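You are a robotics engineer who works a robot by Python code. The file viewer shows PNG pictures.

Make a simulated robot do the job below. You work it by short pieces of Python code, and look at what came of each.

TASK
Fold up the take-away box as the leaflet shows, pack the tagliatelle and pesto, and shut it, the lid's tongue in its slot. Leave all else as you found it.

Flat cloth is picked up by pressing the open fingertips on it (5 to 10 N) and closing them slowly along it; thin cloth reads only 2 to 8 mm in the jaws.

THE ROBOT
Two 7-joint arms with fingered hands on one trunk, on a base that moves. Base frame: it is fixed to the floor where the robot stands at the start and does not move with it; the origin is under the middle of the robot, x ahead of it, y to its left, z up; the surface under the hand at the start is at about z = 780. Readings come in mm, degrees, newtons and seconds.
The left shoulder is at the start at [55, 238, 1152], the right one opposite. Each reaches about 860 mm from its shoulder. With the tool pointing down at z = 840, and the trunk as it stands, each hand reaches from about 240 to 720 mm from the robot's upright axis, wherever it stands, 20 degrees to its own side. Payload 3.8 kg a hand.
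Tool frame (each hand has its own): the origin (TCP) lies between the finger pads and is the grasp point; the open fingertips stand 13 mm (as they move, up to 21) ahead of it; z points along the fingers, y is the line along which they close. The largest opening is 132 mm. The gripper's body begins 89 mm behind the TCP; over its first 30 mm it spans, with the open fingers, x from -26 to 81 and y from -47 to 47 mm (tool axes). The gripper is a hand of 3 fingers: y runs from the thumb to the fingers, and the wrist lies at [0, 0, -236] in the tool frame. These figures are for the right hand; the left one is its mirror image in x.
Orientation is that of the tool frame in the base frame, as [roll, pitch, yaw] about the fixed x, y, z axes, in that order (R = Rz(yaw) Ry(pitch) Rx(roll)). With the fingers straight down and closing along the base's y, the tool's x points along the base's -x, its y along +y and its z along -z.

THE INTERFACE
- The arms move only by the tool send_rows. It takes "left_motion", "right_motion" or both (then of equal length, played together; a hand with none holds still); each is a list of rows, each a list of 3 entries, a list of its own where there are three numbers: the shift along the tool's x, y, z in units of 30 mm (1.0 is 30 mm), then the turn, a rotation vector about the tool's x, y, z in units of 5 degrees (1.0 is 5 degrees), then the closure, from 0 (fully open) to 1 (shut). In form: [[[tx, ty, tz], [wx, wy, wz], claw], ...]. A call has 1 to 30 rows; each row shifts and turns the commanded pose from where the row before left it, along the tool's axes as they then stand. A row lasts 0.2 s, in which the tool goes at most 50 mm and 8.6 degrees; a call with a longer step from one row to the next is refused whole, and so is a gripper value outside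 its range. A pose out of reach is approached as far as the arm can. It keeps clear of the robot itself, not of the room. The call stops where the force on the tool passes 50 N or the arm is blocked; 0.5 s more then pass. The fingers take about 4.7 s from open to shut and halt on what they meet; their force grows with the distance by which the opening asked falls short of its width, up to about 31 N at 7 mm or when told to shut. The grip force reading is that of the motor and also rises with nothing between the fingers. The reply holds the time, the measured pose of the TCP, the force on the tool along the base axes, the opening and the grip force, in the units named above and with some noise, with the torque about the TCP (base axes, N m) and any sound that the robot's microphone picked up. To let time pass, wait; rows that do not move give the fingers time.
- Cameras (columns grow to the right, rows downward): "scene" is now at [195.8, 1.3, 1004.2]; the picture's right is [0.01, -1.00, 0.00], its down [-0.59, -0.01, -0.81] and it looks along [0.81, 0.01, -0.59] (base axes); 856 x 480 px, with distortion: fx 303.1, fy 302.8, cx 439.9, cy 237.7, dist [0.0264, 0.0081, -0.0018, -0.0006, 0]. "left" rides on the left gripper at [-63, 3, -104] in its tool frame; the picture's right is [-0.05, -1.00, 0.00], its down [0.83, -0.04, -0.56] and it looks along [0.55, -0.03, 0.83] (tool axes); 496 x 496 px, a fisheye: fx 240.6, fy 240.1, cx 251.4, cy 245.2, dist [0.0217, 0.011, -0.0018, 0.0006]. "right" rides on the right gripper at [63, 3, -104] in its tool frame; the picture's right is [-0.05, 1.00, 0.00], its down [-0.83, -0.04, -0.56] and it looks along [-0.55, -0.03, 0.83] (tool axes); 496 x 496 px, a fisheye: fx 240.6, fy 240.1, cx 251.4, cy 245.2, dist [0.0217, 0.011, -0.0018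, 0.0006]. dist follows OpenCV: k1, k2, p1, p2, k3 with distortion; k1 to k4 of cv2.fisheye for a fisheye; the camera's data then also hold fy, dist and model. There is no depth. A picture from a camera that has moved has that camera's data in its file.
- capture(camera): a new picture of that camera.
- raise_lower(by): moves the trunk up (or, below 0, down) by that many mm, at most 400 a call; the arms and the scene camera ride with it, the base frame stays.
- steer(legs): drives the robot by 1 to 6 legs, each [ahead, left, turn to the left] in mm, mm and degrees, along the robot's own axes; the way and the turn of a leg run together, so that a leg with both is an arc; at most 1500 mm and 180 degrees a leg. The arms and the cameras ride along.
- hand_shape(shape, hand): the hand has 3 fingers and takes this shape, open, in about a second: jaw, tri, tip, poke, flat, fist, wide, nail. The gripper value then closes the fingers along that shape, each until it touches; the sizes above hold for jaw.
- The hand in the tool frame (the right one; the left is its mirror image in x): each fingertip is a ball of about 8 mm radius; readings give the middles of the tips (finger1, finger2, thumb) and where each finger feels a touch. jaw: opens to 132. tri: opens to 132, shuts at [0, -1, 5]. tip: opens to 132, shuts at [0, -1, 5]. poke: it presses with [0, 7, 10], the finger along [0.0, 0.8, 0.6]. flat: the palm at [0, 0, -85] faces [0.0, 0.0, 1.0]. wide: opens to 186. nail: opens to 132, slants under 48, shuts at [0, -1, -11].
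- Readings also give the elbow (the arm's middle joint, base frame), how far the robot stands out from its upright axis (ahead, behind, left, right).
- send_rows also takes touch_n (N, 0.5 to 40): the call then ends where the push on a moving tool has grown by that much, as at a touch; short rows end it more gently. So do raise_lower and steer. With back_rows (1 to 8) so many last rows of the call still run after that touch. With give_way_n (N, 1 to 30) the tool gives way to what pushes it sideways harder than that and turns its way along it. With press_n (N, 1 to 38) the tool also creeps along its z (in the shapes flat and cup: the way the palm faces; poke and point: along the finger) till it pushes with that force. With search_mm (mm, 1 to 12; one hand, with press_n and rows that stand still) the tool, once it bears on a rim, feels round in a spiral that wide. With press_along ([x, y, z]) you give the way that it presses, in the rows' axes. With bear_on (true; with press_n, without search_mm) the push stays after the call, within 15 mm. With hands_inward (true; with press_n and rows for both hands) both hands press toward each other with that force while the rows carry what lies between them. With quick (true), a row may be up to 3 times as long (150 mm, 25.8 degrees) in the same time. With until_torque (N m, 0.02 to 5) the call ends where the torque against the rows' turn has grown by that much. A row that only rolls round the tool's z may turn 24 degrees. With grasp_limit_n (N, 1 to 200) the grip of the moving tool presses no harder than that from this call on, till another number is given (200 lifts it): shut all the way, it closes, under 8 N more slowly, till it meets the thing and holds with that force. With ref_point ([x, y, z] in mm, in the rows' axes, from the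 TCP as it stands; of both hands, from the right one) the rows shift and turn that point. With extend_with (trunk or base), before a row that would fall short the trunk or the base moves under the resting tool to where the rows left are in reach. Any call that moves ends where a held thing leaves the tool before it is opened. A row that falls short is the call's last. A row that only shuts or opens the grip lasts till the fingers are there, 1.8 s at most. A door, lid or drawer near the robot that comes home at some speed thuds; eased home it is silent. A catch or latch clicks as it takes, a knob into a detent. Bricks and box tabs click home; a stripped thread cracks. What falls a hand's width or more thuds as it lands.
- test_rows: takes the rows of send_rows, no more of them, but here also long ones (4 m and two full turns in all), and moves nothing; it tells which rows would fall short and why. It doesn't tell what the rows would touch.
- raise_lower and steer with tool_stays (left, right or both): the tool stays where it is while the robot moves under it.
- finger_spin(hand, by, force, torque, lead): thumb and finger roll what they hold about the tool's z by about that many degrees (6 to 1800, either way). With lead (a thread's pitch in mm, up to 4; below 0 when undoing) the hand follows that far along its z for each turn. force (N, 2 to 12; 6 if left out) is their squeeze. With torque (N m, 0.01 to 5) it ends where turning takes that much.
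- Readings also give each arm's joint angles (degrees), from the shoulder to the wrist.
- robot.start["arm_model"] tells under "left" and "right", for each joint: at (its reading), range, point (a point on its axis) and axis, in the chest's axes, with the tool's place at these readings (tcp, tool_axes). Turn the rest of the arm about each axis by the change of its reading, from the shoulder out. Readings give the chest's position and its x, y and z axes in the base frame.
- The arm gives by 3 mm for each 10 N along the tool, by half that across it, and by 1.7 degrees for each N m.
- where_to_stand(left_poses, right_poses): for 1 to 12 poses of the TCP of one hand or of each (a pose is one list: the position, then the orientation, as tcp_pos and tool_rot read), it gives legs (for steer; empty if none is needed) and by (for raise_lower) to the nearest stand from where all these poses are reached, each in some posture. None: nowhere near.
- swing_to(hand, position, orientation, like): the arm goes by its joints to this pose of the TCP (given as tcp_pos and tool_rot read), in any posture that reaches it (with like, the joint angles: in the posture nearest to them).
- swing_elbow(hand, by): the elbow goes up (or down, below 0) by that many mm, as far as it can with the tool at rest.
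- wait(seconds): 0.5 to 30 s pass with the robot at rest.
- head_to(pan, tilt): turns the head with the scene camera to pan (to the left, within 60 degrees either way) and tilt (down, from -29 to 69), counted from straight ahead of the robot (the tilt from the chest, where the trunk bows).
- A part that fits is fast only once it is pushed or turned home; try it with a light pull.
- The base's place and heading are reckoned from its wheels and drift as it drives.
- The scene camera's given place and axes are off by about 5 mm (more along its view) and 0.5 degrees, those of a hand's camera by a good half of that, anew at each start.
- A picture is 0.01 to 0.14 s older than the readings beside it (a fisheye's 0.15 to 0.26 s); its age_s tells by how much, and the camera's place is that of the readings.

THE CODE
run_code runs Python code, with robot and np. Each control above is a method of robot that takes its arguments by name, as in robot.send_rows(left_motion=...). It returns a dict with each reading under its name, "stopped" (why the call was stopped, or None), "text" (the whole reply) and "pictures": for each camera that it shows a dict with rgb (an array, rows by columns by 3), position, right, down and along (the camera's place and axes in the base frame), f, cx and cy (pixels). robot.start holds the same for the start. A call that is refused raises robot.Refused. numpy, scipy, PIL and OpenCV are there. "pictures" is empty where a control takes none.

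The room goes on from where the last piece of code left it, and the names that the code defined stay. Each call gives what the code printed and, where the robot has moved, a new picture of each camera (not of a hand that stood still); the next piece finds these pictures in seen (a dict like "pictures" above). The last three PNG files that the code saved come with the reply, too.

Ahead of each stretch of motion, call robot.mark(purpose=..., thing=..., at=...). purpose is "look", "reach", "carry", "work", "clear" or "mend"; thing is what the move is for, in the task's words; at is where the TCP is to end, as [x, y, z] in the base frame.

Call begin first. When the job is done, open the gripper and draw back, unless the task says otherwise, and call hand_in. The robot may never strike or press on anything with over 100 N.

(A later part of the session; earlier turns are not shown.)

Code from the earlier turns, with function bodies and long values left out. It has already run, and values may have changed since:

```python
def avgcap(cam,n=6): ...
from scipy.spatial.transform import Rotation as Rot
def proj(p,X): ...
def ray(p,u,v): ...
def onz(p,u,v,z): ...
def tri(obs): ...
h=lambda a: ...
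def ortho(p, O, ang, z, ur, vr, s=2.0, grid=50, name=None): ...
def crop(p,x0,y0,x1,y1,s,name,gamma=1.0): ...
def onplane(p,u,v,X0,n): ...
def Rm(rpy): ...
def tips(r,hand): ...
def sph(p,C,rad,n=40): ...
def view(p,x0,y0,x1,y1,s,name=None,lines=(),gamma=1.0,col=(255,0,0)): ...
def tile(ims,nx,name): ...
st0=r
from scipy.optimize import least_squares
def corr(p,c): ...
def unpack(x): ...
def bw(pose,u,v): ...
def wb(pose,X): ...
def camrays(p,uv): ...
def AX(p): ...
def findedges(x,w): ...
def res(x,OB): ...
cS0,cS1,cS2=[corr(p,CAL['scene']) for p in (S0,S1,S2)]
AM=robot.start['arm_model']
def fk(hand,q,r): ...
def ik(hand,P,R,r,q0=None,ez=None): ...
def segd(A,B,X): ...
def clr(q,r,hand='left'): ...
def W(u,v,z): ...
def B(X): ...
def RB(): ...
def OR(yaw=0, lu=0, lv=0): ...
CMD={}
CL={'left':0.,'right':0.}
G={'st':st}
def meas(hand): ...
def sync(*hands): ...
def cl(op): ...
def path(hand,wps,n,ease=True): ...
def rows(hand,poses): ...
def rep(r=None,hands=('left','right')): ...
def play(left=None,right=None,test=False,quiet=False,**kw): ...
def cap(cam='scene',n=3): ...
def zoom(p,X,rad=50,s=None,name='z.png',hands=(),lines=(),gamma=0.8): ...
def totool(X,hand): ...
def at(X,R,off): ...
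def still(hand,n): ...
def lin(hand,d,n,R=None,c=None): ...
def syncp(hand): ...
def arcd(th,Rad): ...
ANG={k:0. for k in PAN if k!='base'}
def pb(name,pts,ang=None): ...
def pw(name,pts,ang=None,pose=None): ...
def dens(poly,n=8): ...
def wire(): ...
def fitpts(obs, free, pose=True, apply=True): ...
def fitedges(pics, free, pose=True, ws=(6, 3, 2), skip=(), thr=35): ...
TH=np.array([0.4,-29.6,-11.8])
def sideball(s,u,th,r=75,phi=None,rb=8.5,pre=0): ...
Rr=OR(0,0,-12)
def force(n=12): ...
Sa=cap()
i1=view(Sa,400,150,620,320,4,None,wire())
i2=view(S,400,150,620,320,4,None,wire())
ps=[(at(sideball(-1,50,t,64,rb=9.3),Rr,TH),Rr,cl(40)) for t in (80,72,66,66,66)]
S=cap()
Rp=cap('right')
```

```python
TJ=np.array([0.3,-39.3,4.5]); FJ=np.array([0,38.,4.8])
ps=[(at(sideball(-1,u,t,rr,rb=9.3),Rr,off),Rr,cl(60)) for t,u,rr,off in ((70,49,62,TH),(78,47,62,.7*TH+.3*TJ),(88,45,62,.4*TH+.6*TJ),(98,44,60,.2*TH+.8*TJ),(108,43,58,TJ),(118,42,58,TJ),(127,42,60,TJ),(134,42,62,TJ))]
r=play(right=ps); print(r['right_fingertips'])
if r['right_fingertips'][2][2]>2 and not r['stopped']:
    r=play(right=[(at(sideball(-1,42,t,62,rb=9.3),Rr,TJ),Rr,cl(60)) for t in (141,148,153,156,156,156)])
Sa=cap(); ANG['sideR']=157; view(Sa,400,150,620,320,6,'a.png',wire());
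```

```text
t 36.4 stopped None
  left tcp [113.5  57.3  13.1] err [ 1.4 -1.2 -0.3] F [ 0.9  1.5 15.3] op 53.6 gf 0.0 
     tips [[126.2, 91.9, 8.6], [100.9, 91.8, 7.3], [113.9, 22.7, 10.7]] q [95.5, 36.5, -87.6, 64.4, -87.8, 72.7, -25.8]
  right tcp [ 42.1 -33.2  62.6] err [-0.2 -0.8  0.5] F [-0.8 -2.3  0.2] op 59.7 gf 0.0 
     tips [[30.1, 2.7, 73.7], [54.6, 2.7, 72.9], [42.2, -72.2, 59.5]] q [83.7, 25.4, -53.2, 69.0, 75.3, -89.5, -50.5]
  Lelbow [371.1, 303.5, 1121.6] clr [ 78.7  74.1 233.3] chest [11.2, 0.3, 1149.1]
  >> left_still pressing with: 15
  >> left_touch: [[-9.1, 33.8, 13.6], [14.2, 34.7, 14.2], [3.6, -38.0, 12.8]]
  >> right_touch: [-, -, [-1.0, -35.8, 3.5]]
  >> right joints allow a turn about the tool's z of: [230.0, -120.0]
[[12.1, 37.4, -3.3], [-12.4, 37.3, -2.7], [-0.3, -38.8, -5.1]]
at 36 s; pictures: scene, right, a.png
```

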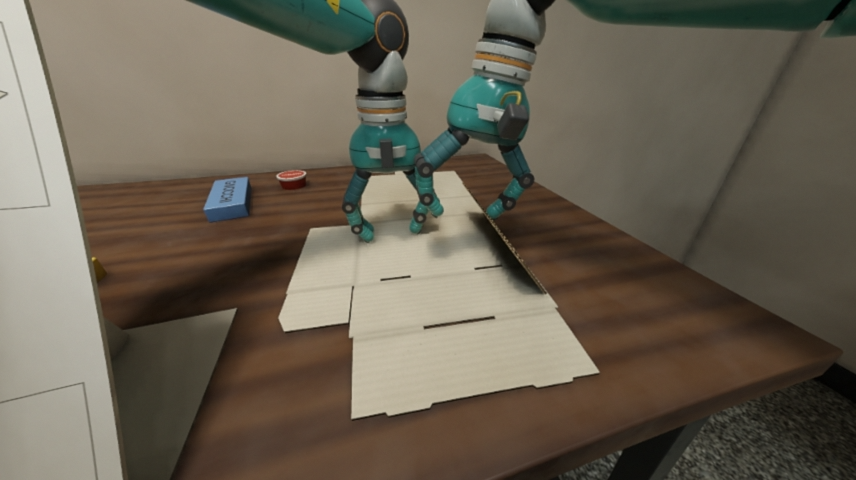

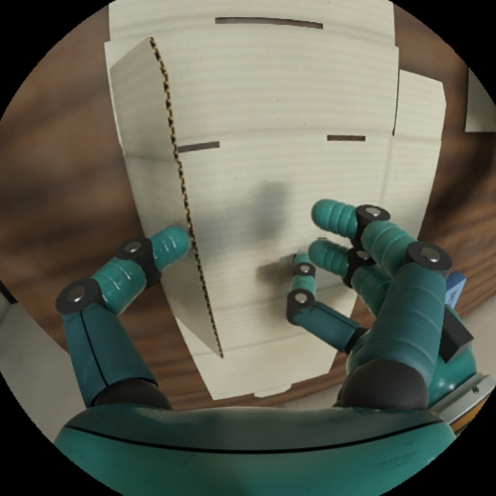

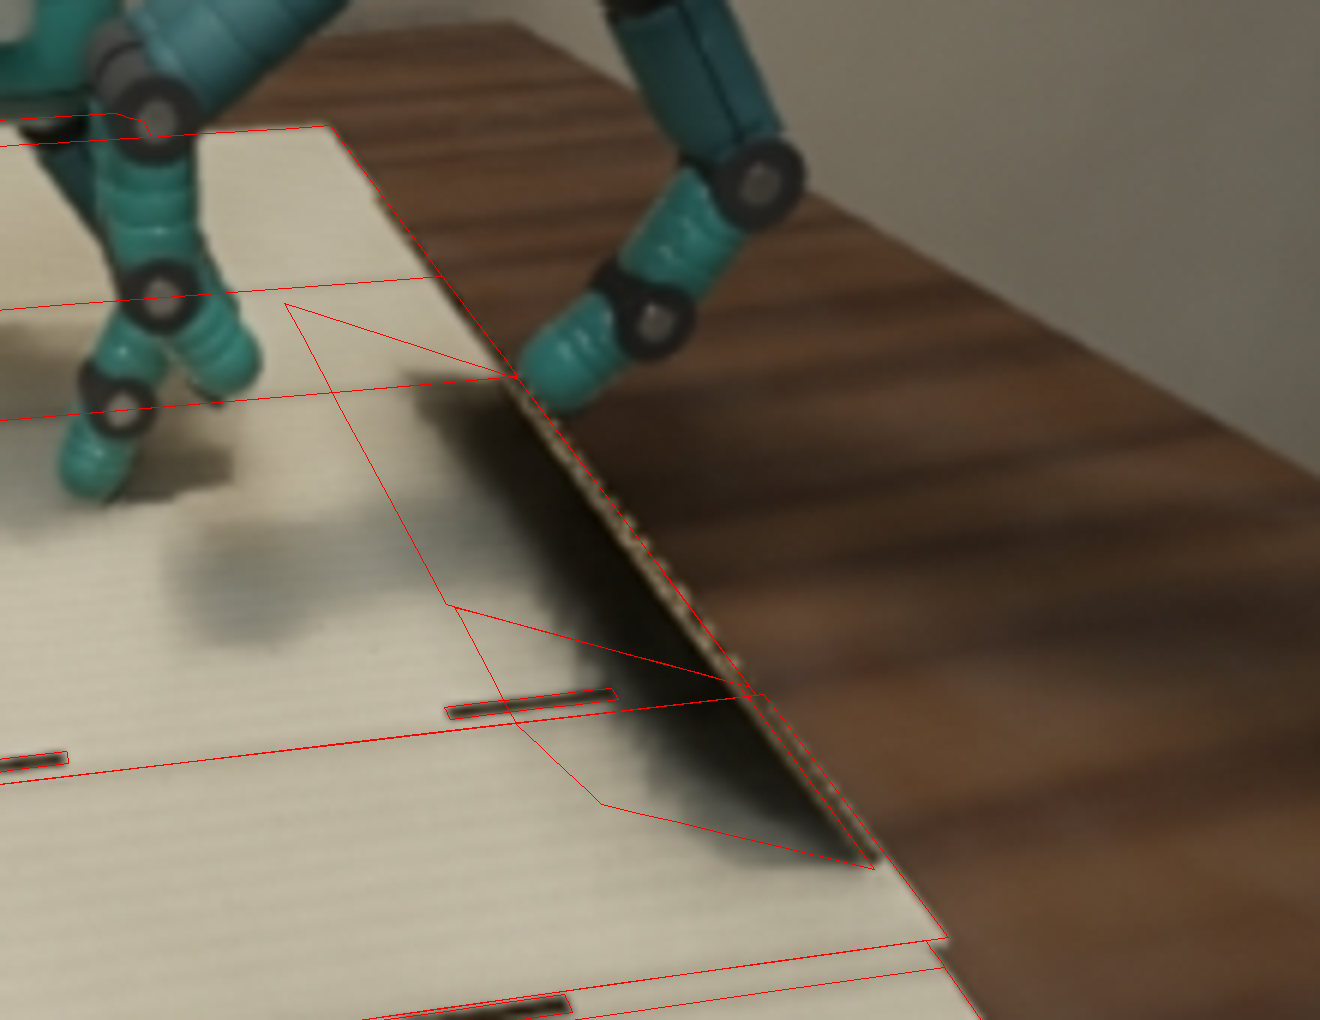

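```python
T60=np.array([0,-38.8,-4.8])
r=play(right=[(at(sideball(-1,42,t,rr,rb=9.3),Rr,T60),Rr,cl(60)) for t,rr in ((133,67),(141,65),(148,64),(153,64),(156,64),(156,64),(156,64),(156,64))])
Sa=cap(); ANG['sideR']=157; i1=view(Sa,400,150,620,320,4,None,wire())
r=play(right=[(at(sideball(-1,42,t,64,rb=9.3),Rr,T60),Rr,cl(60)) for t in (148,132,114,96,84,78)])
S=cap(); Rp=cap('right'); ANG['sideR']=86; fitedges([S,Rp],['sideR','earR'],ws=(8,4,2))
i2=view(S,400,150,620,320,4,None,wire()); tile([i1,i2],2,'a.png')
```

```text
t 38.2 stopped None
  left tcp [113.4  57.3  13.1] err [ 1.3 -1.3 -0.3] F [ 3.2  0.6 15.4] op 53.6 gf 1.0 
     tips [[126.2, 91.8, 8.6], [100.9, 91.8, 7.3], [113.4, 22.8, 9.6]] q [95.4, 36.4, -87.6, 64.1, -87.8, 72.6, -26.0]
  right tcp [ 42.7 -16.2  47.3] err [ 0.8 -3.5 10.9] F [-1.2 -9.5 22. ] op 59.3 gf 0.1 
     tips [[30.7, 20.1, 57.1], [55.2, 20.0, 56.6], [42.9, -55.3, 45.5]] q [83.7, 22.3, -55.0, 67.0, 72.7, -88.4, -49.3]
  Lelbow [370.6, 299.8, 1120.0] clr [ 78.9  73.4 232.7] chest [9.6, -0.6, 1149.5]
  >> left_mean force: [2.28, 1.34, 15.25]
  >> left_still pressing with: 15
  >> left_touch: [[-8.2, 35.3, 14.3], [13.5, 34.8, 14.0], [2.5, -38.4, 12.2]]
  >> right_mean force: [1.04, -9.74, 21.07]
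  >> right_touch: [-, -, [0.9, -39.0, 5.4]]
  >> right joints allow a turn about the tool's z of: [260.0, -120.0]
t 39.8 stopped None
  left tcp [113.4  57.1  13.2] err [ 1.4 -1.4 -0.2] F [-0.3 -0.6 14.3] op 54.2 gf 0.9 
     tips [[126.2, 91.7, 8.6], [100.9, 91.6, 7.4], [113.5, 22.7, 9.8]] q [95.5, 36.5, -87.6, 64.3, -87.7, 72.7, -25.9]
  right tcp [ 44.4 -89.3  64.5] err [2.4 0.5 2. ] F [ 0.5 -0.1  0.1] op 59.3 gf 0.0 
     tips [[32.3, -53.3, 75.4], [56.8, -53.3, 74.8], [44.7, -128.3, 59.3]] q [81.3, 31.3, -51.0, 70.4, 76.3, -90.5, -55.7]
  Lelbow [373.9, 300.8, 1122.9] clr [ 78.7  74.5 232.9] chest [11.4, 1.7, 1149.0]
  >> left_still pressing with: 15
  >> left_touch: [[-9.2, 35.0, 14.4], [14.5, 34.5, 14.0], [3.4, -38.7, 12.7]]
  >> right joints allow a turn about the tool's z of: [240.0, -110.0]
pose [491.72, 27.98, 15.32, 783.1] {'sideR': 81.7, 'earR': -8.4} n [149, 127] med 0.38 {'sideR': 43, 'earR': 31}
at 40 s; pictures: scene, right, a.png
```

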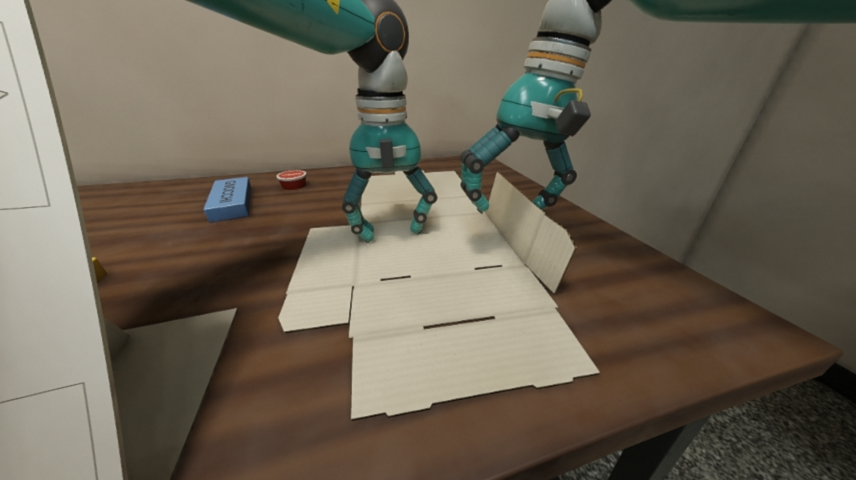

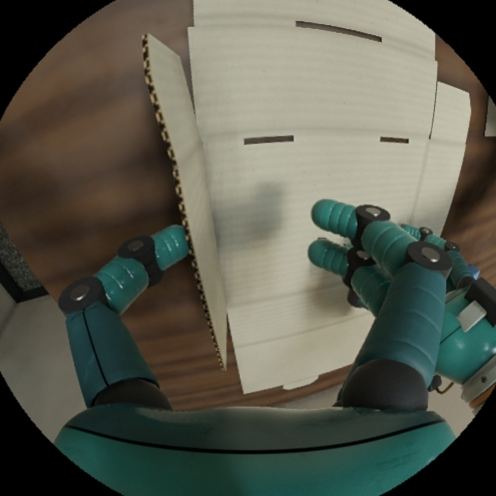

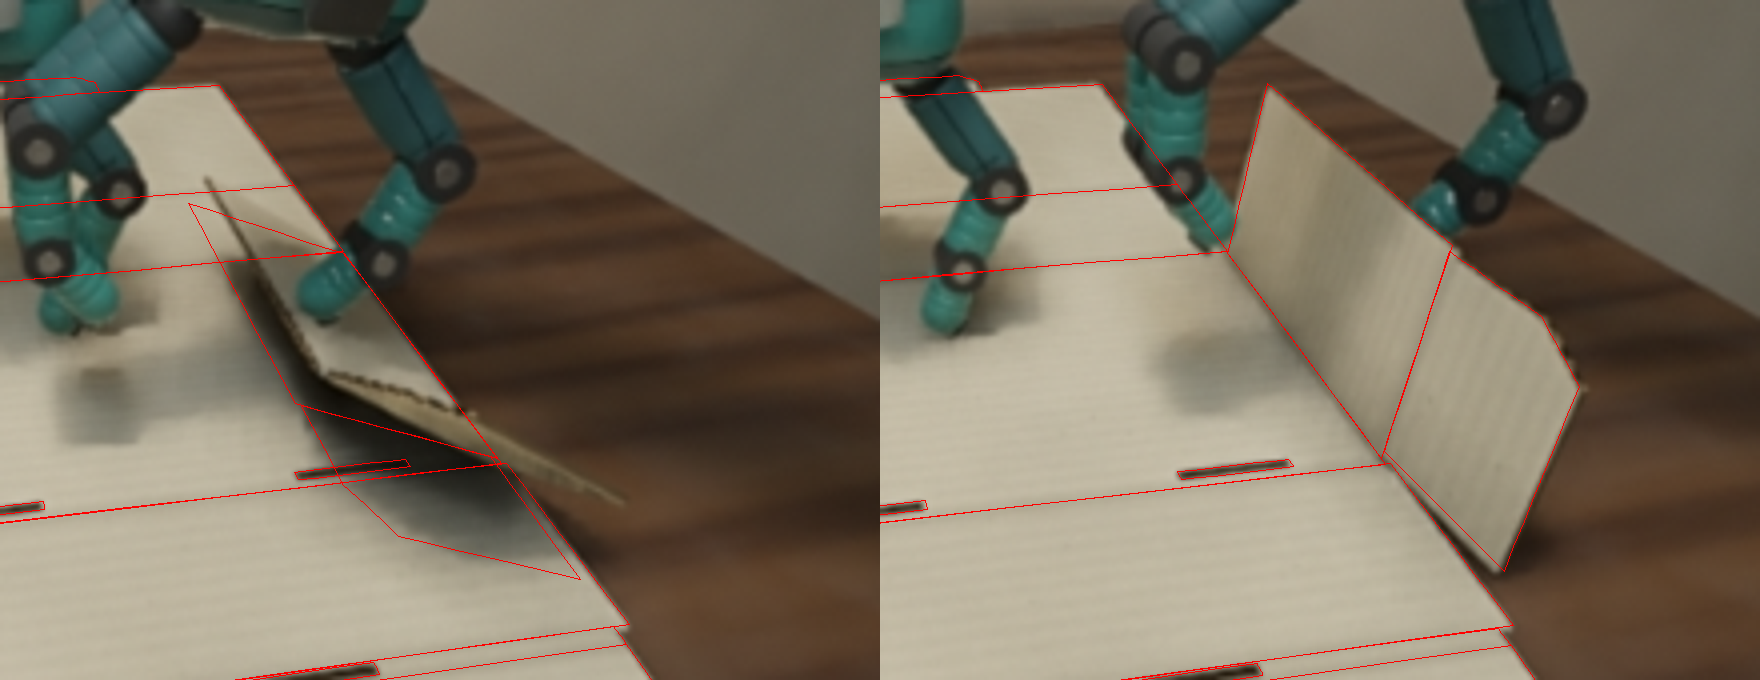

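```python
syncp('right')
robot.mark(purpose="reach", thing="take-away box: hold its floor with the right hand", at=W(85,-70,14).tolist())
ps=path('right',[(W(52,-88,98),OR(18,0,-8),cl(68)),(W(72,-76,100),OR(68,0,-2),cl(88)),(W(84,-70,70),OR(88),cl(100)),(W(85,-70,15),OR(90),cl(105))],17)
play(right=ps,test=True)
r=play(right=ps)
```

```text
every row is in reach
right fingertips at the last pose, as now bent (base frame): [[557.0, -39.0, 801.0], [551.0, -16.0, 801.0], [628.0, -7.0, 801.0]]
t 43.6 stopped None
  left tcp [113.4  57.6  13.1] err [ 1.5 -1.4 -0.3] F [-1.1  0.4 15. ] op 54.3 gf 0.6 
     tips [[124.7, 92.9, 8.4], [100.8, 92.1, 7.3], [113.6, 23.1, 9.6]] q [95.5, 36.4, -87.6, 64.2, -87.7, 72.7, -25.9]
  right tcp [ 80.7 -70.3  16. ] err [-4.3 -0.3  1. ] F [ 0.2 -0.4  0.8] op 104.3 gf 0.1 
     tips [[20.0, -82.1, 10.5], [20.7, -58.5, 9.9], [141.2, -70.4, 10.7]] q [89.9, 18.0, -64.9, 47.5, 73.0, -84.8, -148.7]
  Lelbow [373.9, 300.8, 1122.9] clr [ 78.8  74.5 233.1] chest [11.2, 1.6, 1149.1]
  >> left_still pressing with: 15
  >> left_touch: [[-9.1, 34.9, 14.4], [14.4, 35.4, 13.5], [2.3, -38.8, 13.5]]
  >> right joints allow a turn about the tool's z of: [330.0, -20.0]
at 44 s; pictures: scene, right
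```

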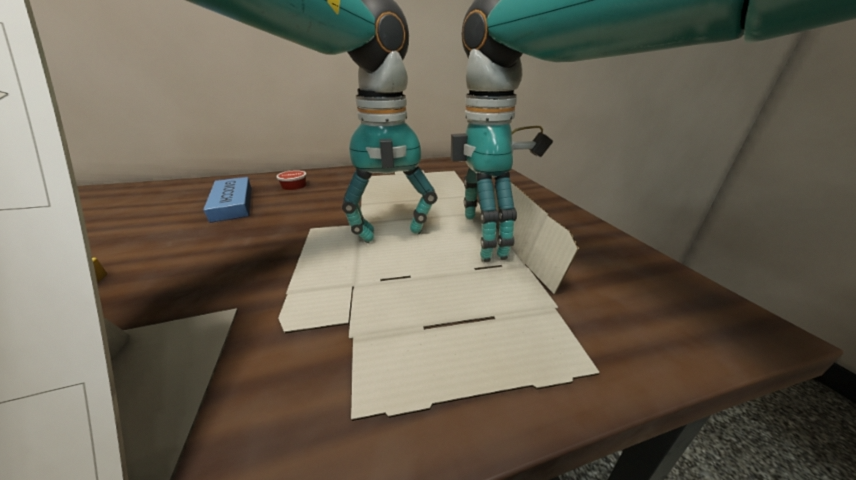

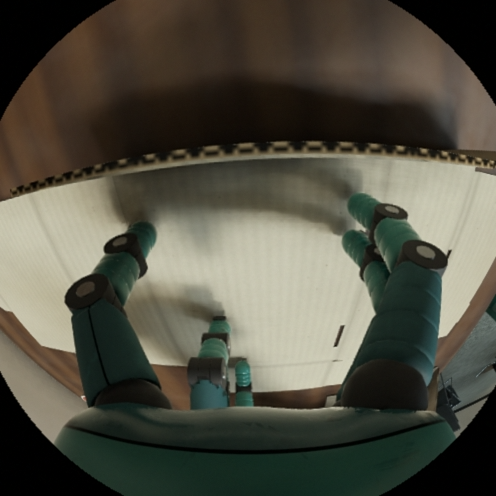

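```python
robot.mark(purpose="work", thing="take-away box: hold its floor down", at=W(81,-70,13).tolist())
r=play(right=still('right',6),press_n=20,bear_on=True); syncp('right')
FN=np.array([0,28.,-10.8])
robot.mark(purpose="reach", thing="take-away box: left side wall's edge", at=at(W(70,194,8),OR(0,0,7),FN).tolist())
syncp('left')
r=play(left=path('left',[(W(104,85,40),OR(0,0,2),cl(60))],3),quiet=True)
G['st']=robot.hand_shape(shape='nail',hand='left'); CL['left']=0.; rep()
def ik3(hand,P,R,q3=None,q0=None):
    r=G['st']; q0=np.array(r[hand+'_joint angles'] if q0 is None else q0,float); rg=np.array(AM[hand]['range']); q3=q0[2] if q3 is None else q3
    def f(q):
        p,Rq,pts=fk(hand,q,r)
        return np.r_[p-P,300*Rot.from_matrix(R.T@Rq).as_rotvec(),0.002*(q-q0),0.1*(q[2]-q3)]
    s=least_squares(f,np.clip(q0,rg[:,0]+1.1,rg[:,1]-1.1),bounds=(rg[:,0]+1,rg[:,1]-1)); return s.x,np.linalg.norm(s.fun[:6])
def chk(poses,hand='left',q3=None):
    q=None
    for p in poses:
        q,er=ik3(hand,p[0],p[1],q3,q); print(B(p[0]),q,round(er,1),fk(hand,q,G['st'])[2][3],clr(q,G['st'],hand))
chk([(at(sideball(1,70,t,75,-50),OR(0,0,tl),FN),OR(0,0,tl)) for t,tl in ((0,7),(20,17),(40,27),(70,20),(140,12))])
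```

```text
t 45.1 stopped None
  left tcp [113.3  57.8  13.1] err [ 1.3 -1.2 -0.3] F [ 2.3 -1.4 14.1] op 54.3 gf 0.8 
     tips [[125.1, 92.2, 8.1], [100.7, 92.3, 7.2], [113.5, 23.4, 9.7]] q [95.4, 36.4, -87.6, 64.1, -87.8, 72.6, -26.0]
  right tcp [ 84.6 -70.3  12.2] err [-0.4 -0.3 -2.8] F [-1.4 -2.7 18.8] op 104.4 gf 0.0 
     tips [[23.1, -82.2, 7.9], [23.8, -58.7, 7.8], [145.1, -70.3, 8.0]] q [90.1, 17.0, -64.7, 45.4, 72.9, -84.7, -149.8]
  Lelbow [371.3, 303.9, 1119.6] clr [ 77.7  72.6 232.7] chest [9.6, -0.3, 1148.5]
  >> left_mean force: [1.2, 0.19, 15.52]
  >> left_still pressing with: 15
  >> left_touch: [[-9.5, 34.9, 13.3], [14.3, 35.3, 14.4], [2.5, -39.8, 12.4]]
  >> right_mean force: [1.06, -1.87, 16.56]
  >> right_still pressing with: 20
  >> right_touch: [[10.6, 64.6, 12.5], [-11.4, 65.4, 12.5], [0.0, -67.1, 12.2]]
  >> right joints allow a turn about the tool's z of: [330.0, -20.0]
t 47.8 stopped None
  left tcp [102.2  86.5  32.9] err [-1.8  1.5 -7.1] F [ 0.6  0.  -1. ] op 126.7 gf 0.0 
     tips [[114.6, 159.3, 24.3], [90.4, 159.5, 24.7], [101.9, 14.1, 30.8]] q [95.1, 44.7, -86.5, 74.8, -87.4, 71.6, -24.9]
  right tcp [ 85.1 -70.2  12.5] err [0.5 0.2 0.3] F [-3.8 -2.5 19.8] op 105.5 gf 0.1 
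     tips [[23.6, -82.1, 7.9], [24.4, -57.6, 7.7], [147.7, -69.7, 8.0]] q [90.0, 17.3, -64.7, 46.0, 72.8, -84.5, -149.6]
  Lelbow [364.4, 342.7, 1136.5] clr [ 92.5  87.9 200.9] chest [9.9, 0.2, 1148.8]
  >> right_still pressing with: 20
  >> right_touch: [[11.0, 65.1, 12.6], [-12.1, 64.6, 12.6], [0.4, -68.3, 12.7]]
[ 70.  157.7  -2.3] [ 87.2  59.  -86.5  91.  -90.5  61.8 -24.1] 0.0 [ 316.4  424.9 1127.5] [ 84.5  68.4 132.6]
[ 70.  152.3  28.5] [ 88.1  65.5 -86.5  95.1 -82.7  53.6 -29.8] 0.0 [ 297.5  450.5 1146.6] [102.8  80.3 125. ]
[ 70.  139.4  56.3] [ 88.3  69.9 -86.5  97.1 -73.1  45.8 -37.4] 0.0 [ 282.7  466.5 1157.8] [113.8  87.1 126.5]
[ 70.  107.4  74.9] [ 94.1  63.5 -86.5  95.3 -78.9  54.5 -26.9] 0.0 [ 311.   434.  1167.5] [122.8 104.1 131.8]
[70.  24.7 48.5] [ 96.7  44.7 -86.5  81.6 -84.9  62.7 -18.9] 0.0 [ 360.1  342.8 1143.5] [100.1  87.8 193.5]
at 48 s; pictures: scene, left
```

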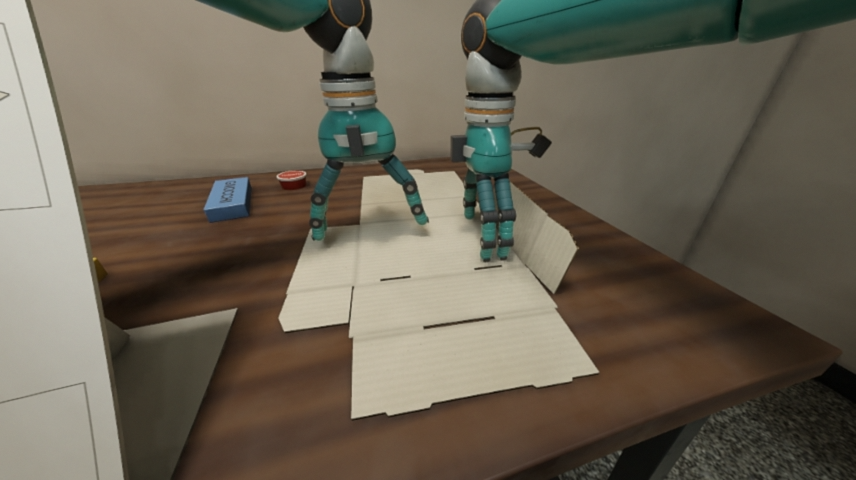

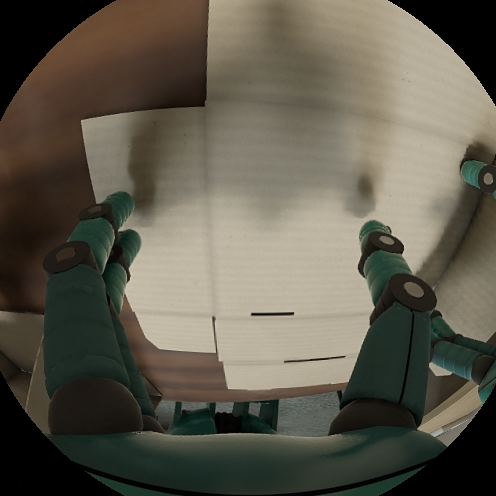

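```python
pts=fk('left',st0['left_joint angles'],st0)[2]
def rayseg(p,u,v,A,Bq):
    d=ray(p,u,v); X=p['position']+np.linspace(50,900,1700)[:,None]*d; return segd(A,Bq,X)
print('forearm',[round(rayseg(cS1,h(a),h(b),pts[3],pts[5]),1) for a,b in [(650,97),(775,76),(800,63),(900,33),(1010,3)]])
print('elbow',[round(rayseg(cS1,h(a),h(b),pts[1],pts[3]),1) for a,b in [(590,124),(520,95),(420,52),(330,4)]])
S=cap(); Lp=cap('left'); fitedges([S,Lp],['sideR','earR'])
```

```text
forearm [np.float64(43.0), np.float64(45.7), np.float64(42.8), np.float64(40.4), np.float64(39.4)]
elbow [np.float64(49.6), np.float64(45.4), np.float64(47.8), np.float64(46.7)]
pose [491.36, 28.64, 15.6, 783.1] {'sideR': 78.2, 'earR': -8.6} n [184, 75] med 0.23 {'sideR': 13, 'earR': 18}
at 48 s; pictures: none, as the robot has not moved
```

```python
def syncf(hand):
    P,R=meas(hand); r=G['st']; F=R.T@np.array(r.get(hand+'_mean force',r[hand+'_force']))
    CMD[hand]=(P-R@(F*[.3,.3,.3]),CMD[hand][1])
syncp('left'); Rl=OR(0,0,7)
ps=path('left',[(W(85,150,26),OR(0,0,6),cl(55)),(at(W(80,193,11),Rl,FN),Rl,cl(40))],14)
r=play(left=ps); print(r['left_fingertips'])
S=cap(); zoom(S,np.array(r['left_tcp_pos'])+[0,0,15],45);
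```

```text
t 51.8 stopped None
  left tcp [ 79.4 162.9   3.6] err [-0.6 -1.  -0.1] F [-1.3  0.9 -0.2] op 40.2 gf 0.2 
     tips [[91.2, 192.1, 11.7], [67.5, 192.4, 11.5], [80.4, 135.3, 19.1]] q [87.3, 59.7, -85.7, 89.7, -89.4, 62.8, -26.2]
  right tcp [ 84.8 -71.3  11.5] err [ 0.4  0.2 -0.7] F [-0.2 -1.8 21.4] op 105.8 gf 0.0 
     tips [[24.2, -83.1, 6.0], [23.5, -58.8, 5.8], [147.4, -71.1, 6.6]] q [90.2, 17.0, -64.7, 45.4, 72.9, -84.7, -149.9]
  Lelbow [315.9, 425.8, 1129.4] clr [ 86.6  72.9 138.5] chest [10.2, 0.3, 1148.8]
  >> right_still pressing with: 20
  >> right_touch: [[10.8, 64.4, 13.2], [-12.4, 65.0, 13.5], [-1.5, -68.2, 13.0]]
  >> left joints allow a turn about the tool's z of: [140.0, -190.0]
[[-11.8, 28.0, -11.6], [11.9, 28.3, -11.4], [-1.0, -29.3, -12.1]]
at 52 s; pictures: scene, left, z.png
```

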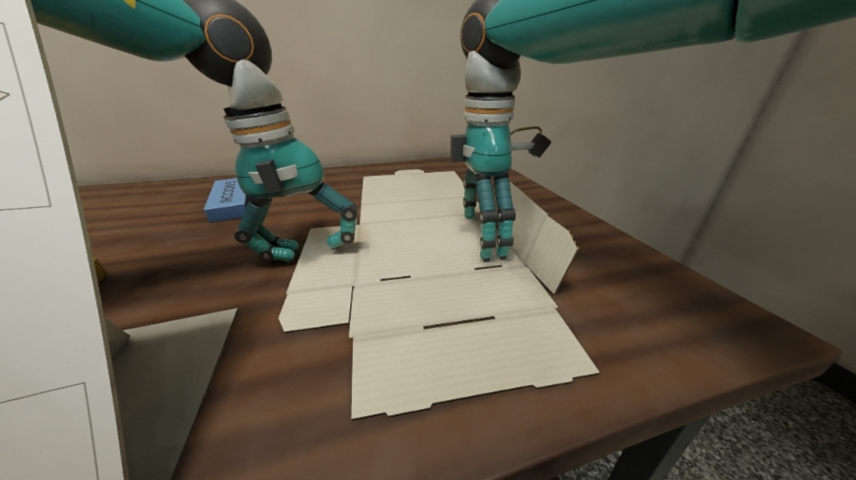

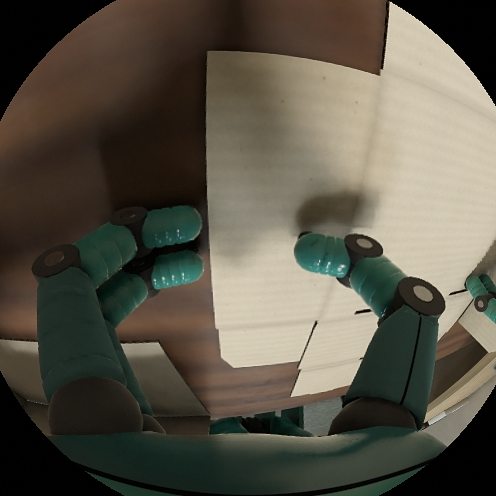

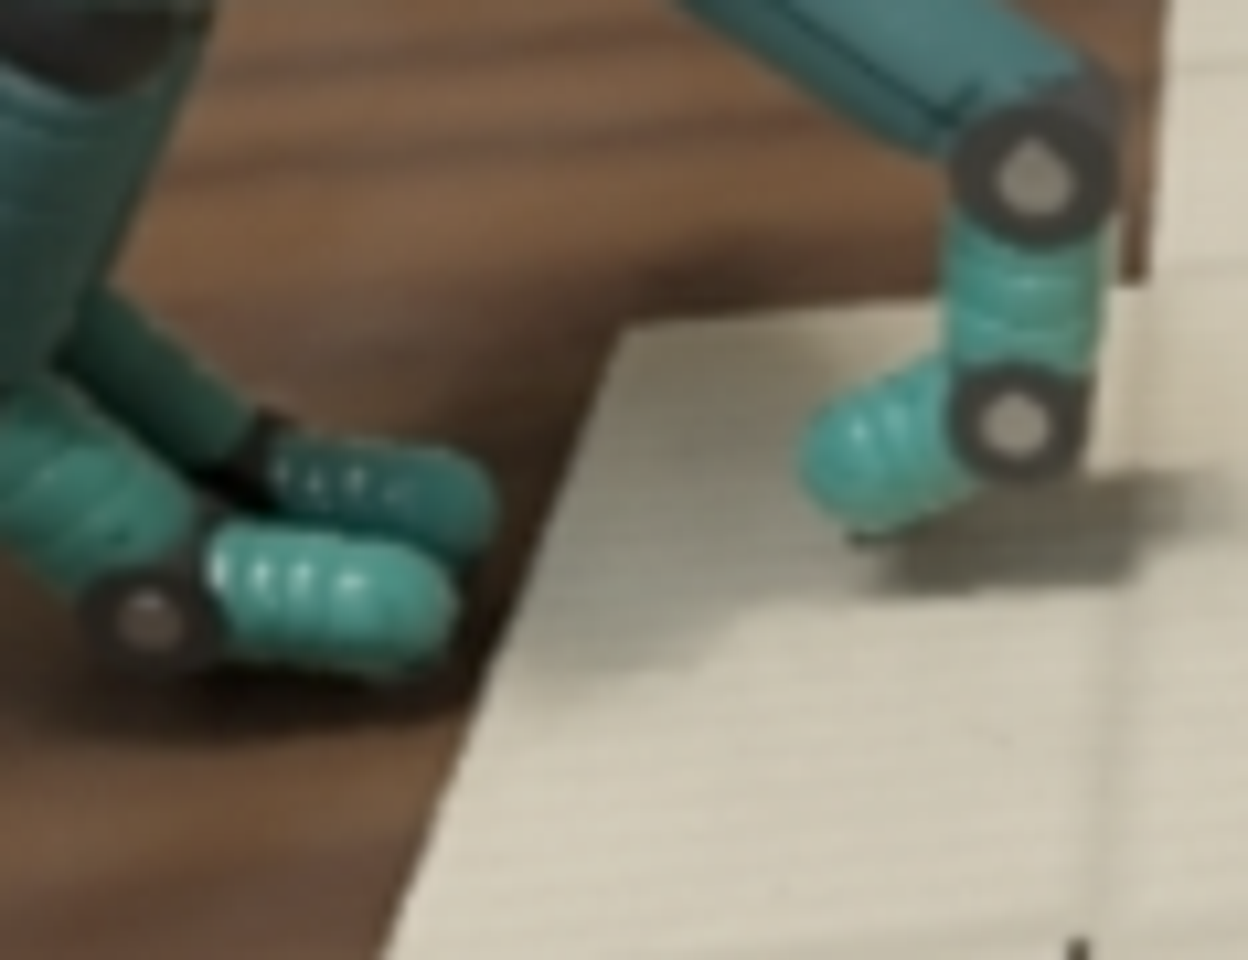

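```python
def rel(hand,ds,c=None):
    P0,R0_=CMD[hand]; return [(P0+RB()@np.array(d,float),R0_,CL[hand] if c is None else c) for d in ds]
r=play(left=rel('left',[(0,0,-2),(0,0,-3),(0,0,-3),(0,0,-3),(0,-1,-3),(0,-2,-3),(0,-3.5,-3),(0,-5,-3),(0,-6.5,-3),(0,-7.5,-3),(0,-7.5,-3),(0,-7.5,-3)]),press_n=3.5)
print(r['left_fingertips'])
S=cap(); zoom(S,np.array(r['left_tcp_pos'])+[0,0,15],45);
```

```text
t 54.5 stopped None
  left tcp [ 80.4 157.2  -2.7] err [ 0.4  0.8 -3.4] F [-0.4  3.2  2.4] op 40.9 gf 0.1 
     tips [[92.1, 187.2, 3.3], [68.2, 187.3, 3.1], [81.4, 129.5, 12.7]] q [87.1, 58.2, -85.8, 88.7, -90.0, 62.8, -25.6]
  right tcp [ 84.7 -71.2  11.2] err [ 0.3  0.2 -1. ] F [ 1.  -2.7 19.4] op 104.8 gf 0.1 
     tips [[24.4, -83.3, 6.8], [24.5, -59.1, 7.0], [147.3, -71.2, 6.3]] q [90.3, 16.8, -64.8, 44.9, 73.0, -84.8, -150.1]
  Lelbow [321.4, 421.4, 1124.0] clr [ 82.1  69.6 140.8] chest [10.0, 0.6, 1148.7]
  >> left_mean force: [-1.06, 3.75, 3.58]
  >> left_touch: [[-11.6, 24.8, -3.8], [10.5, 24.9, -4.3], -]
  >> right_mean force: [1.97, -1.98, 19.33]
  >> right_still pressing with: 20
  >> right_touch: [[10.8, 63.4, 14.2], [-12.6, 63.7, 13.8], [-1.3, -67.6, 11.6]]
  >> left joints allow a turn about the tool's z of: [140.0, -190.0]
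[[-11.7, 29.1, -9.4], [12.2, 29.2, -9.2], [-1.0, -29.3, -12.1]]
at 55 s; pictures: scene, left, z.png
```

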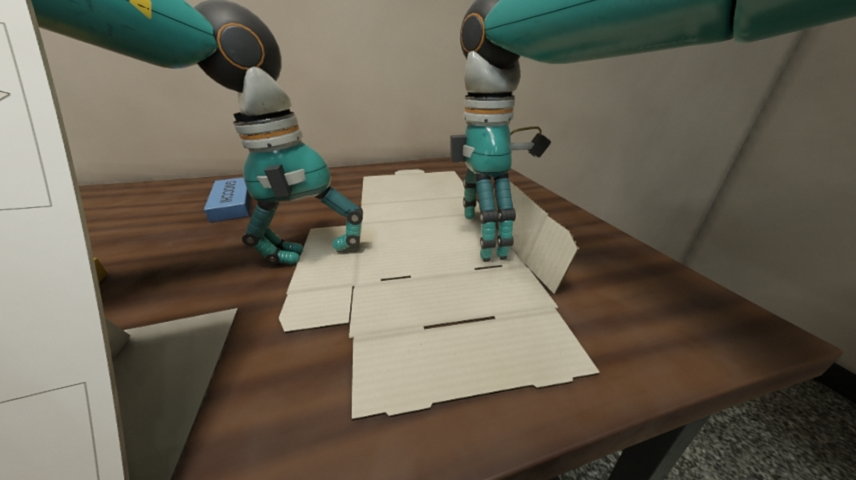

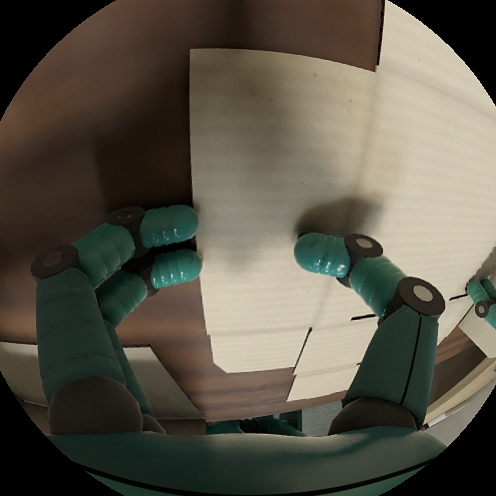

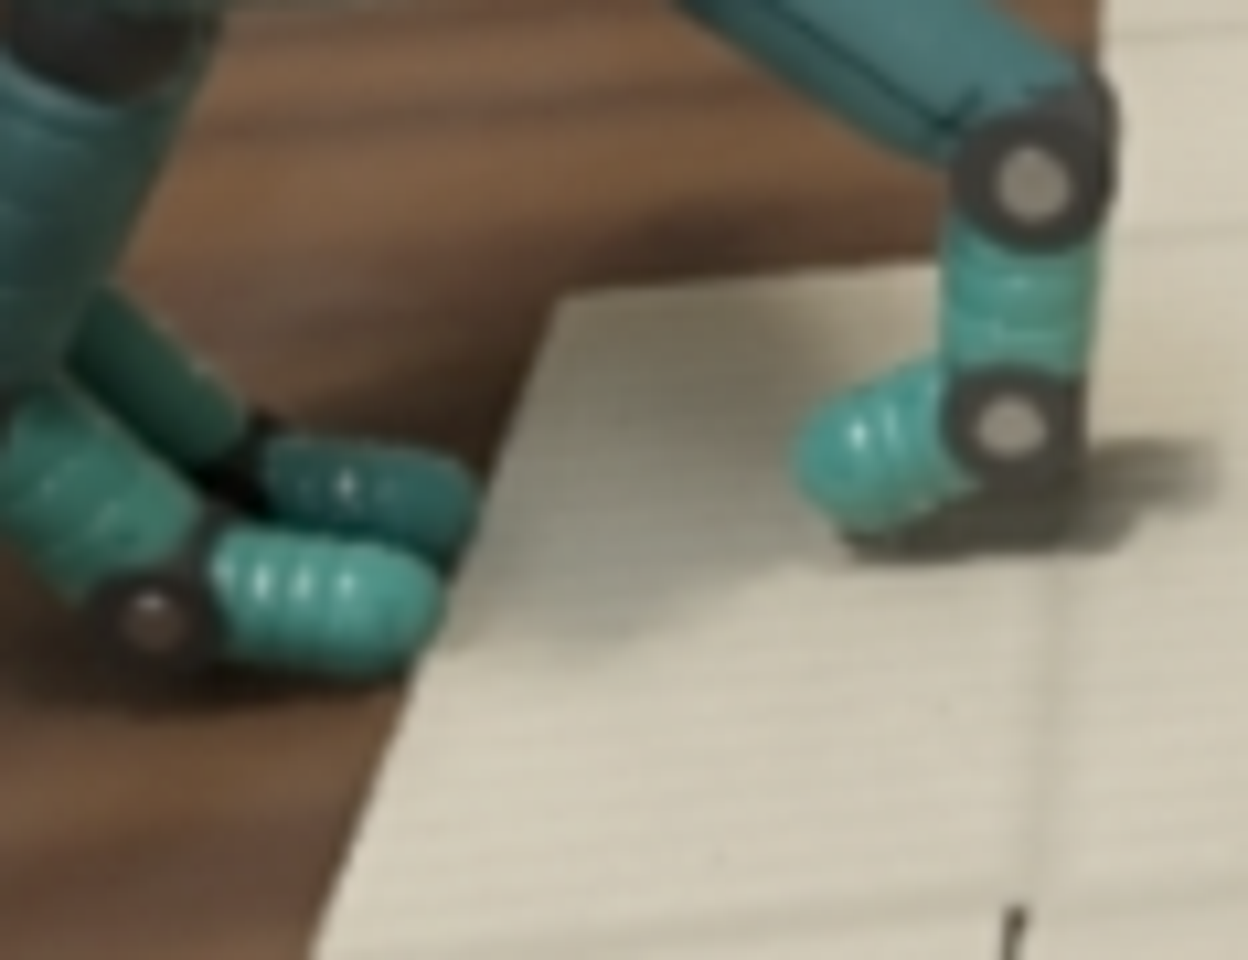

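```python
NF=np.array([0,24.8,-3.5])
P,R=meas('left'); CMD['left']=(P+RB()@[0,-0.8,-1.0],Rl); N0=CMD['left'][0]+Rl@NF
robot.mark(purpose="work", thing="take-away box: fold the left side wall up", at=W(70,25,48).tolist())
ps=[]
for t in (0,1.5,4,8,13,19,25,31,36,40):
    Rt=OR(0,0,7+0.5*t); tr=np.radians(t)
    ps.append((at(N0+RB()@[0,-75*(1-np.cos(tr)),75*np.sin(tr)],Rt,NF),Rt,cl(40)))
r=play(left=ps,press_n=5,press_along=[0,-np.cos(np.radians(12)),np.sin(np.radians(12))])
print(r['left_fingertips'])
S=cap(); zoom(S,np.array(r['left_tcp_pos'])+[0,0,-10],60);
```

```text
t 56.9 stopped None
  left tcp [ 79.5 134.6  55.2] err [-0.9 -5.6  2.1] F [-0.3  0.4  0. ] op 39.3 gf 0.1 
     tips [[91.4, 164.5, 52.1], [67.6, 163.5, 52.5], [80.6, 114.0, 79.3]] q [81.1, 67.9, -75.7, 95.0, -78.1, 51.5, -36.1]
  right tcp [ 84.9 -71.3  11.4] err [ 0.5  0.2 -0.8] F [ 0.  -1.  19.5] op 105.1 gf 0.0 
     tips [[24.6, -83.4, 7.0], [24.6, -59.2, 7.2], [147.5, -71.2, 6.5]] q [90.1, 17.0, -64.7, 45.4, 72.9, -84.7, -150.0]
  Lelbow [282.0, 466.4, 1132.5] clr [ 86.4  73.5 133.4] chest [10.2, 0.4, 1148.8]
  >> right_still pressing with: 20
  >> right_touch: [[11.3, 65.6, 14.3], [-11.4, 65.3, 13.6], [0.2, -67.5, 13.2]]
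  >> left joints allow a turn about the tool's z of: [130.0, -260.0]
[[-12.0, 28.0, -10.8], [11.8, 26.9, -10.7], [-1.0, -29.3, -12.1]]
at 57 s; pictures: scene, left, z.png
```

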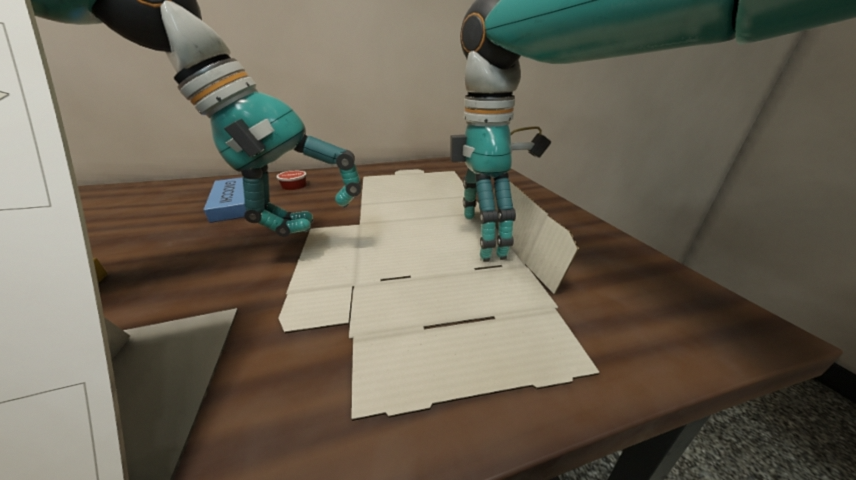

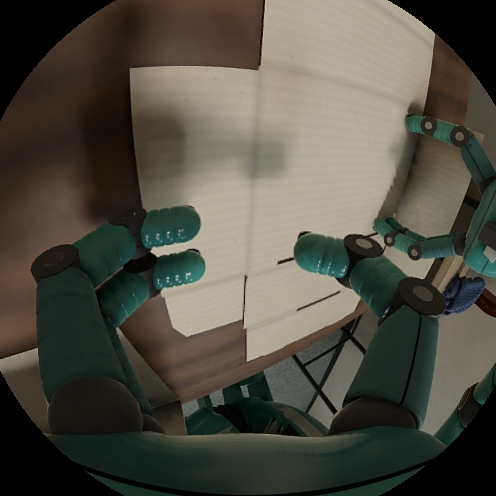

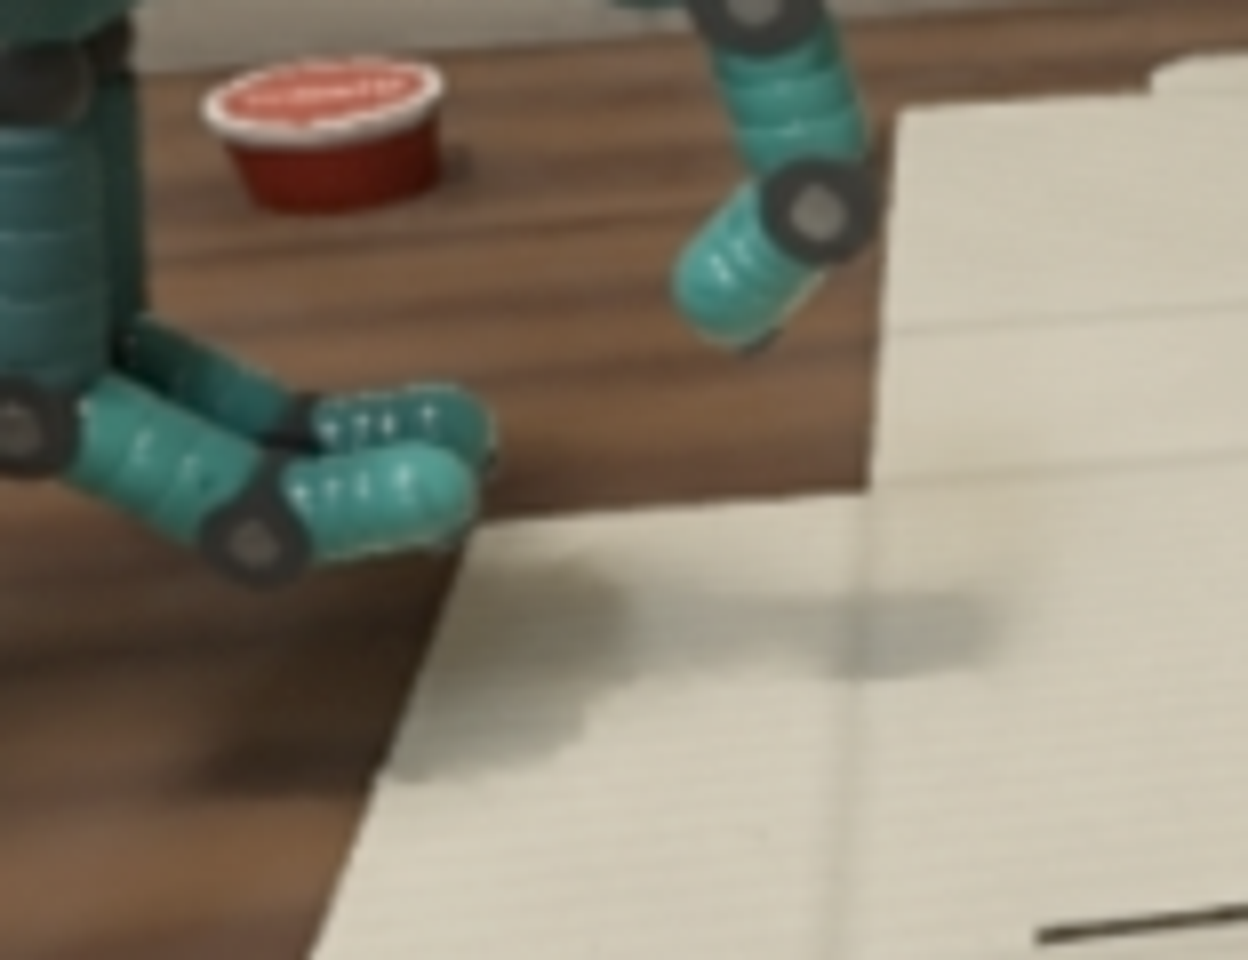

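```python
Lp=cap('left'); ANG['sideL']=1; fitedges([S,Lp],['sideL','earL'])
Rl=OR(0,0,14)
robot.mark(purpose="mend", thing="take-away box: get the nails to the left side wall's edge again", at=at(W(80,187,5),Rl,FN).tolist())
G['st']=robot.swing_elbow(hand='left',by=55); sync('left'); rep(hands=['left'])
r=play(left=path('left',[(at(W(80,186,30),OR(0,0,18),FN),OR(0,0,18),cl(40)),(at(W(80,194,8),Rl,FN),Rl,cl(40))],6))
v0=B(tips(r,'left'))[:2,1].mean(); d=v0-183.5
r=play(left=rel('left',[(0,0,-1.5),(0,0,-2),(0,0,-2)]+[(0,-d*k,-2) for k in (.15,.3,.5,.7,.85,1,1,1)]),press_n=5)
print(r['left_fingertips'])
S=cap(); zoom(S,np.array(r['left_tcp_pos'])+[0,0,15],45);
```

```text
pose [491.54, 28.41, 15.64, 783.1] {'sideL': 0.1, 'earL': 0.7} n [193, 93] med 0.28 {'sideL': 52, 'earL': 31}
t 58.2 stopped None
  left tcp [ 79.6 135.1  54.8] err [0. 0. 0.] F [ 0.8  0.3 -0.2] op 39.4 gf 0.1 
     tips [[91.6, 165.0, 51.7], [67.8, 163.9, 52.1], [80.7, 114.5, 78.9]] q [97.9, 68.3, -100.4, 95.0, -64.6, 39.6, -41.7]
  Lelbow [296.6, 451.4, 1185.8] clr [140.6 101.2 133.4] chest [10.0, 0.3, 1148.9]
  >> right_still pressing with: 20
  >> right_touch: [[11.9, 65.2, 12.9], [-11.0, 65.2, 12.8], [-0.2, -67.9, 12.8]]
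t 59.9 stopped None
  left tcp [ 79.9 165.4   4. ] err [-0.1  1.2 -0.3] F [-0.2  0.6 -0.9] op 39.4 gf 0.0 
     tips [[92.0, 195.1, 7.6], [68.2, 194.1, 7.8], [80.8, 139.9, 22.9]] q [99.3, 62.3, -107.1, 91.1, -73.7, 43.9, -33.8]
  right tcp [ 84.9 -71.   11.3] err [ 0.6  0.3 -0.9] F [-0.5 -2.  20.7] op 104.7 gf 0.0 
     tips [[23.2, -82.9, 6.4], [24.0, -57.6, 5.8], [145.8, -72.0, 6.8]] q [90.1, 17.1, -64.7, 45.6, 72.8, -84.6, -149.9]
  Lelbow [321.7, 427.8, 1178.5] clr [133.1  91.6 136.9] chest [10.1, 0.4, 1148.9]
  >> right_still pressing with: 20
  >> right_touch: [[11.0, 64.3, 13.5], [-12.3, 64.9, 13.7], [-0.4, -67.0, 12.4]]
  >> left joints allow a turn about the tool's z of: [140.0, -230.0]
t 62.6 stopped None
  left tcp [ 80.3 157.5   1. ] err [ 0.3  4.4 -1.3] F [0.2 6.1 3.3] op 41.5 gf 0.0 
     tips [[92.9, 188.2, 4.0], [68.5, 187.6, 3.9], [81.3, 131.9, 19.7]] q [99.4, 60.8, -107.0, 90.3, -74.2, 44.2, -32.6]
  right tcp [ 84.9 -71.   11.2] err [ 0.6  0.3 -1. ] F [-0.4 -2.6 19.9] op 104.4 gf 0.1 
     tips [[24.4, -82.8, 6.8], [24.0, -57.6, 5.8], [146.3, -71.8, 6.4]] q [90.1, 17.0, -64.7, 45.3, 73.0, -84.6, -150.1]
  Lelbow [322.9, 417.7, 1175.6] clr [131.   90.9 137.5] chest [9.9, 0.7, 1148.9]
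  >> left_mean force: [-1.61, 5.38, 4.24]
  >> left_touch: [[-10.3, 26.9, -4.2], [12.2, 27.2, -3.5], -]
  >> right_mean force: [1.29, -2.29, 19.9]
  >> right_still pressing with: 20
  >> right_touch: [[11.3, 65.2, 13.0], [-11.7, 65.1, 13.1], [0.5, -66.9, 13.7]]
  >> left joints allow a turn about the tool's z of: [140.0, -230.0]
[[-12.6, 29.1, -10.2], [11.8, 28.6, -10.0], [-1.0, -29.3, -12.1]]
at 63 s; pictures: scene, left, z.png
```

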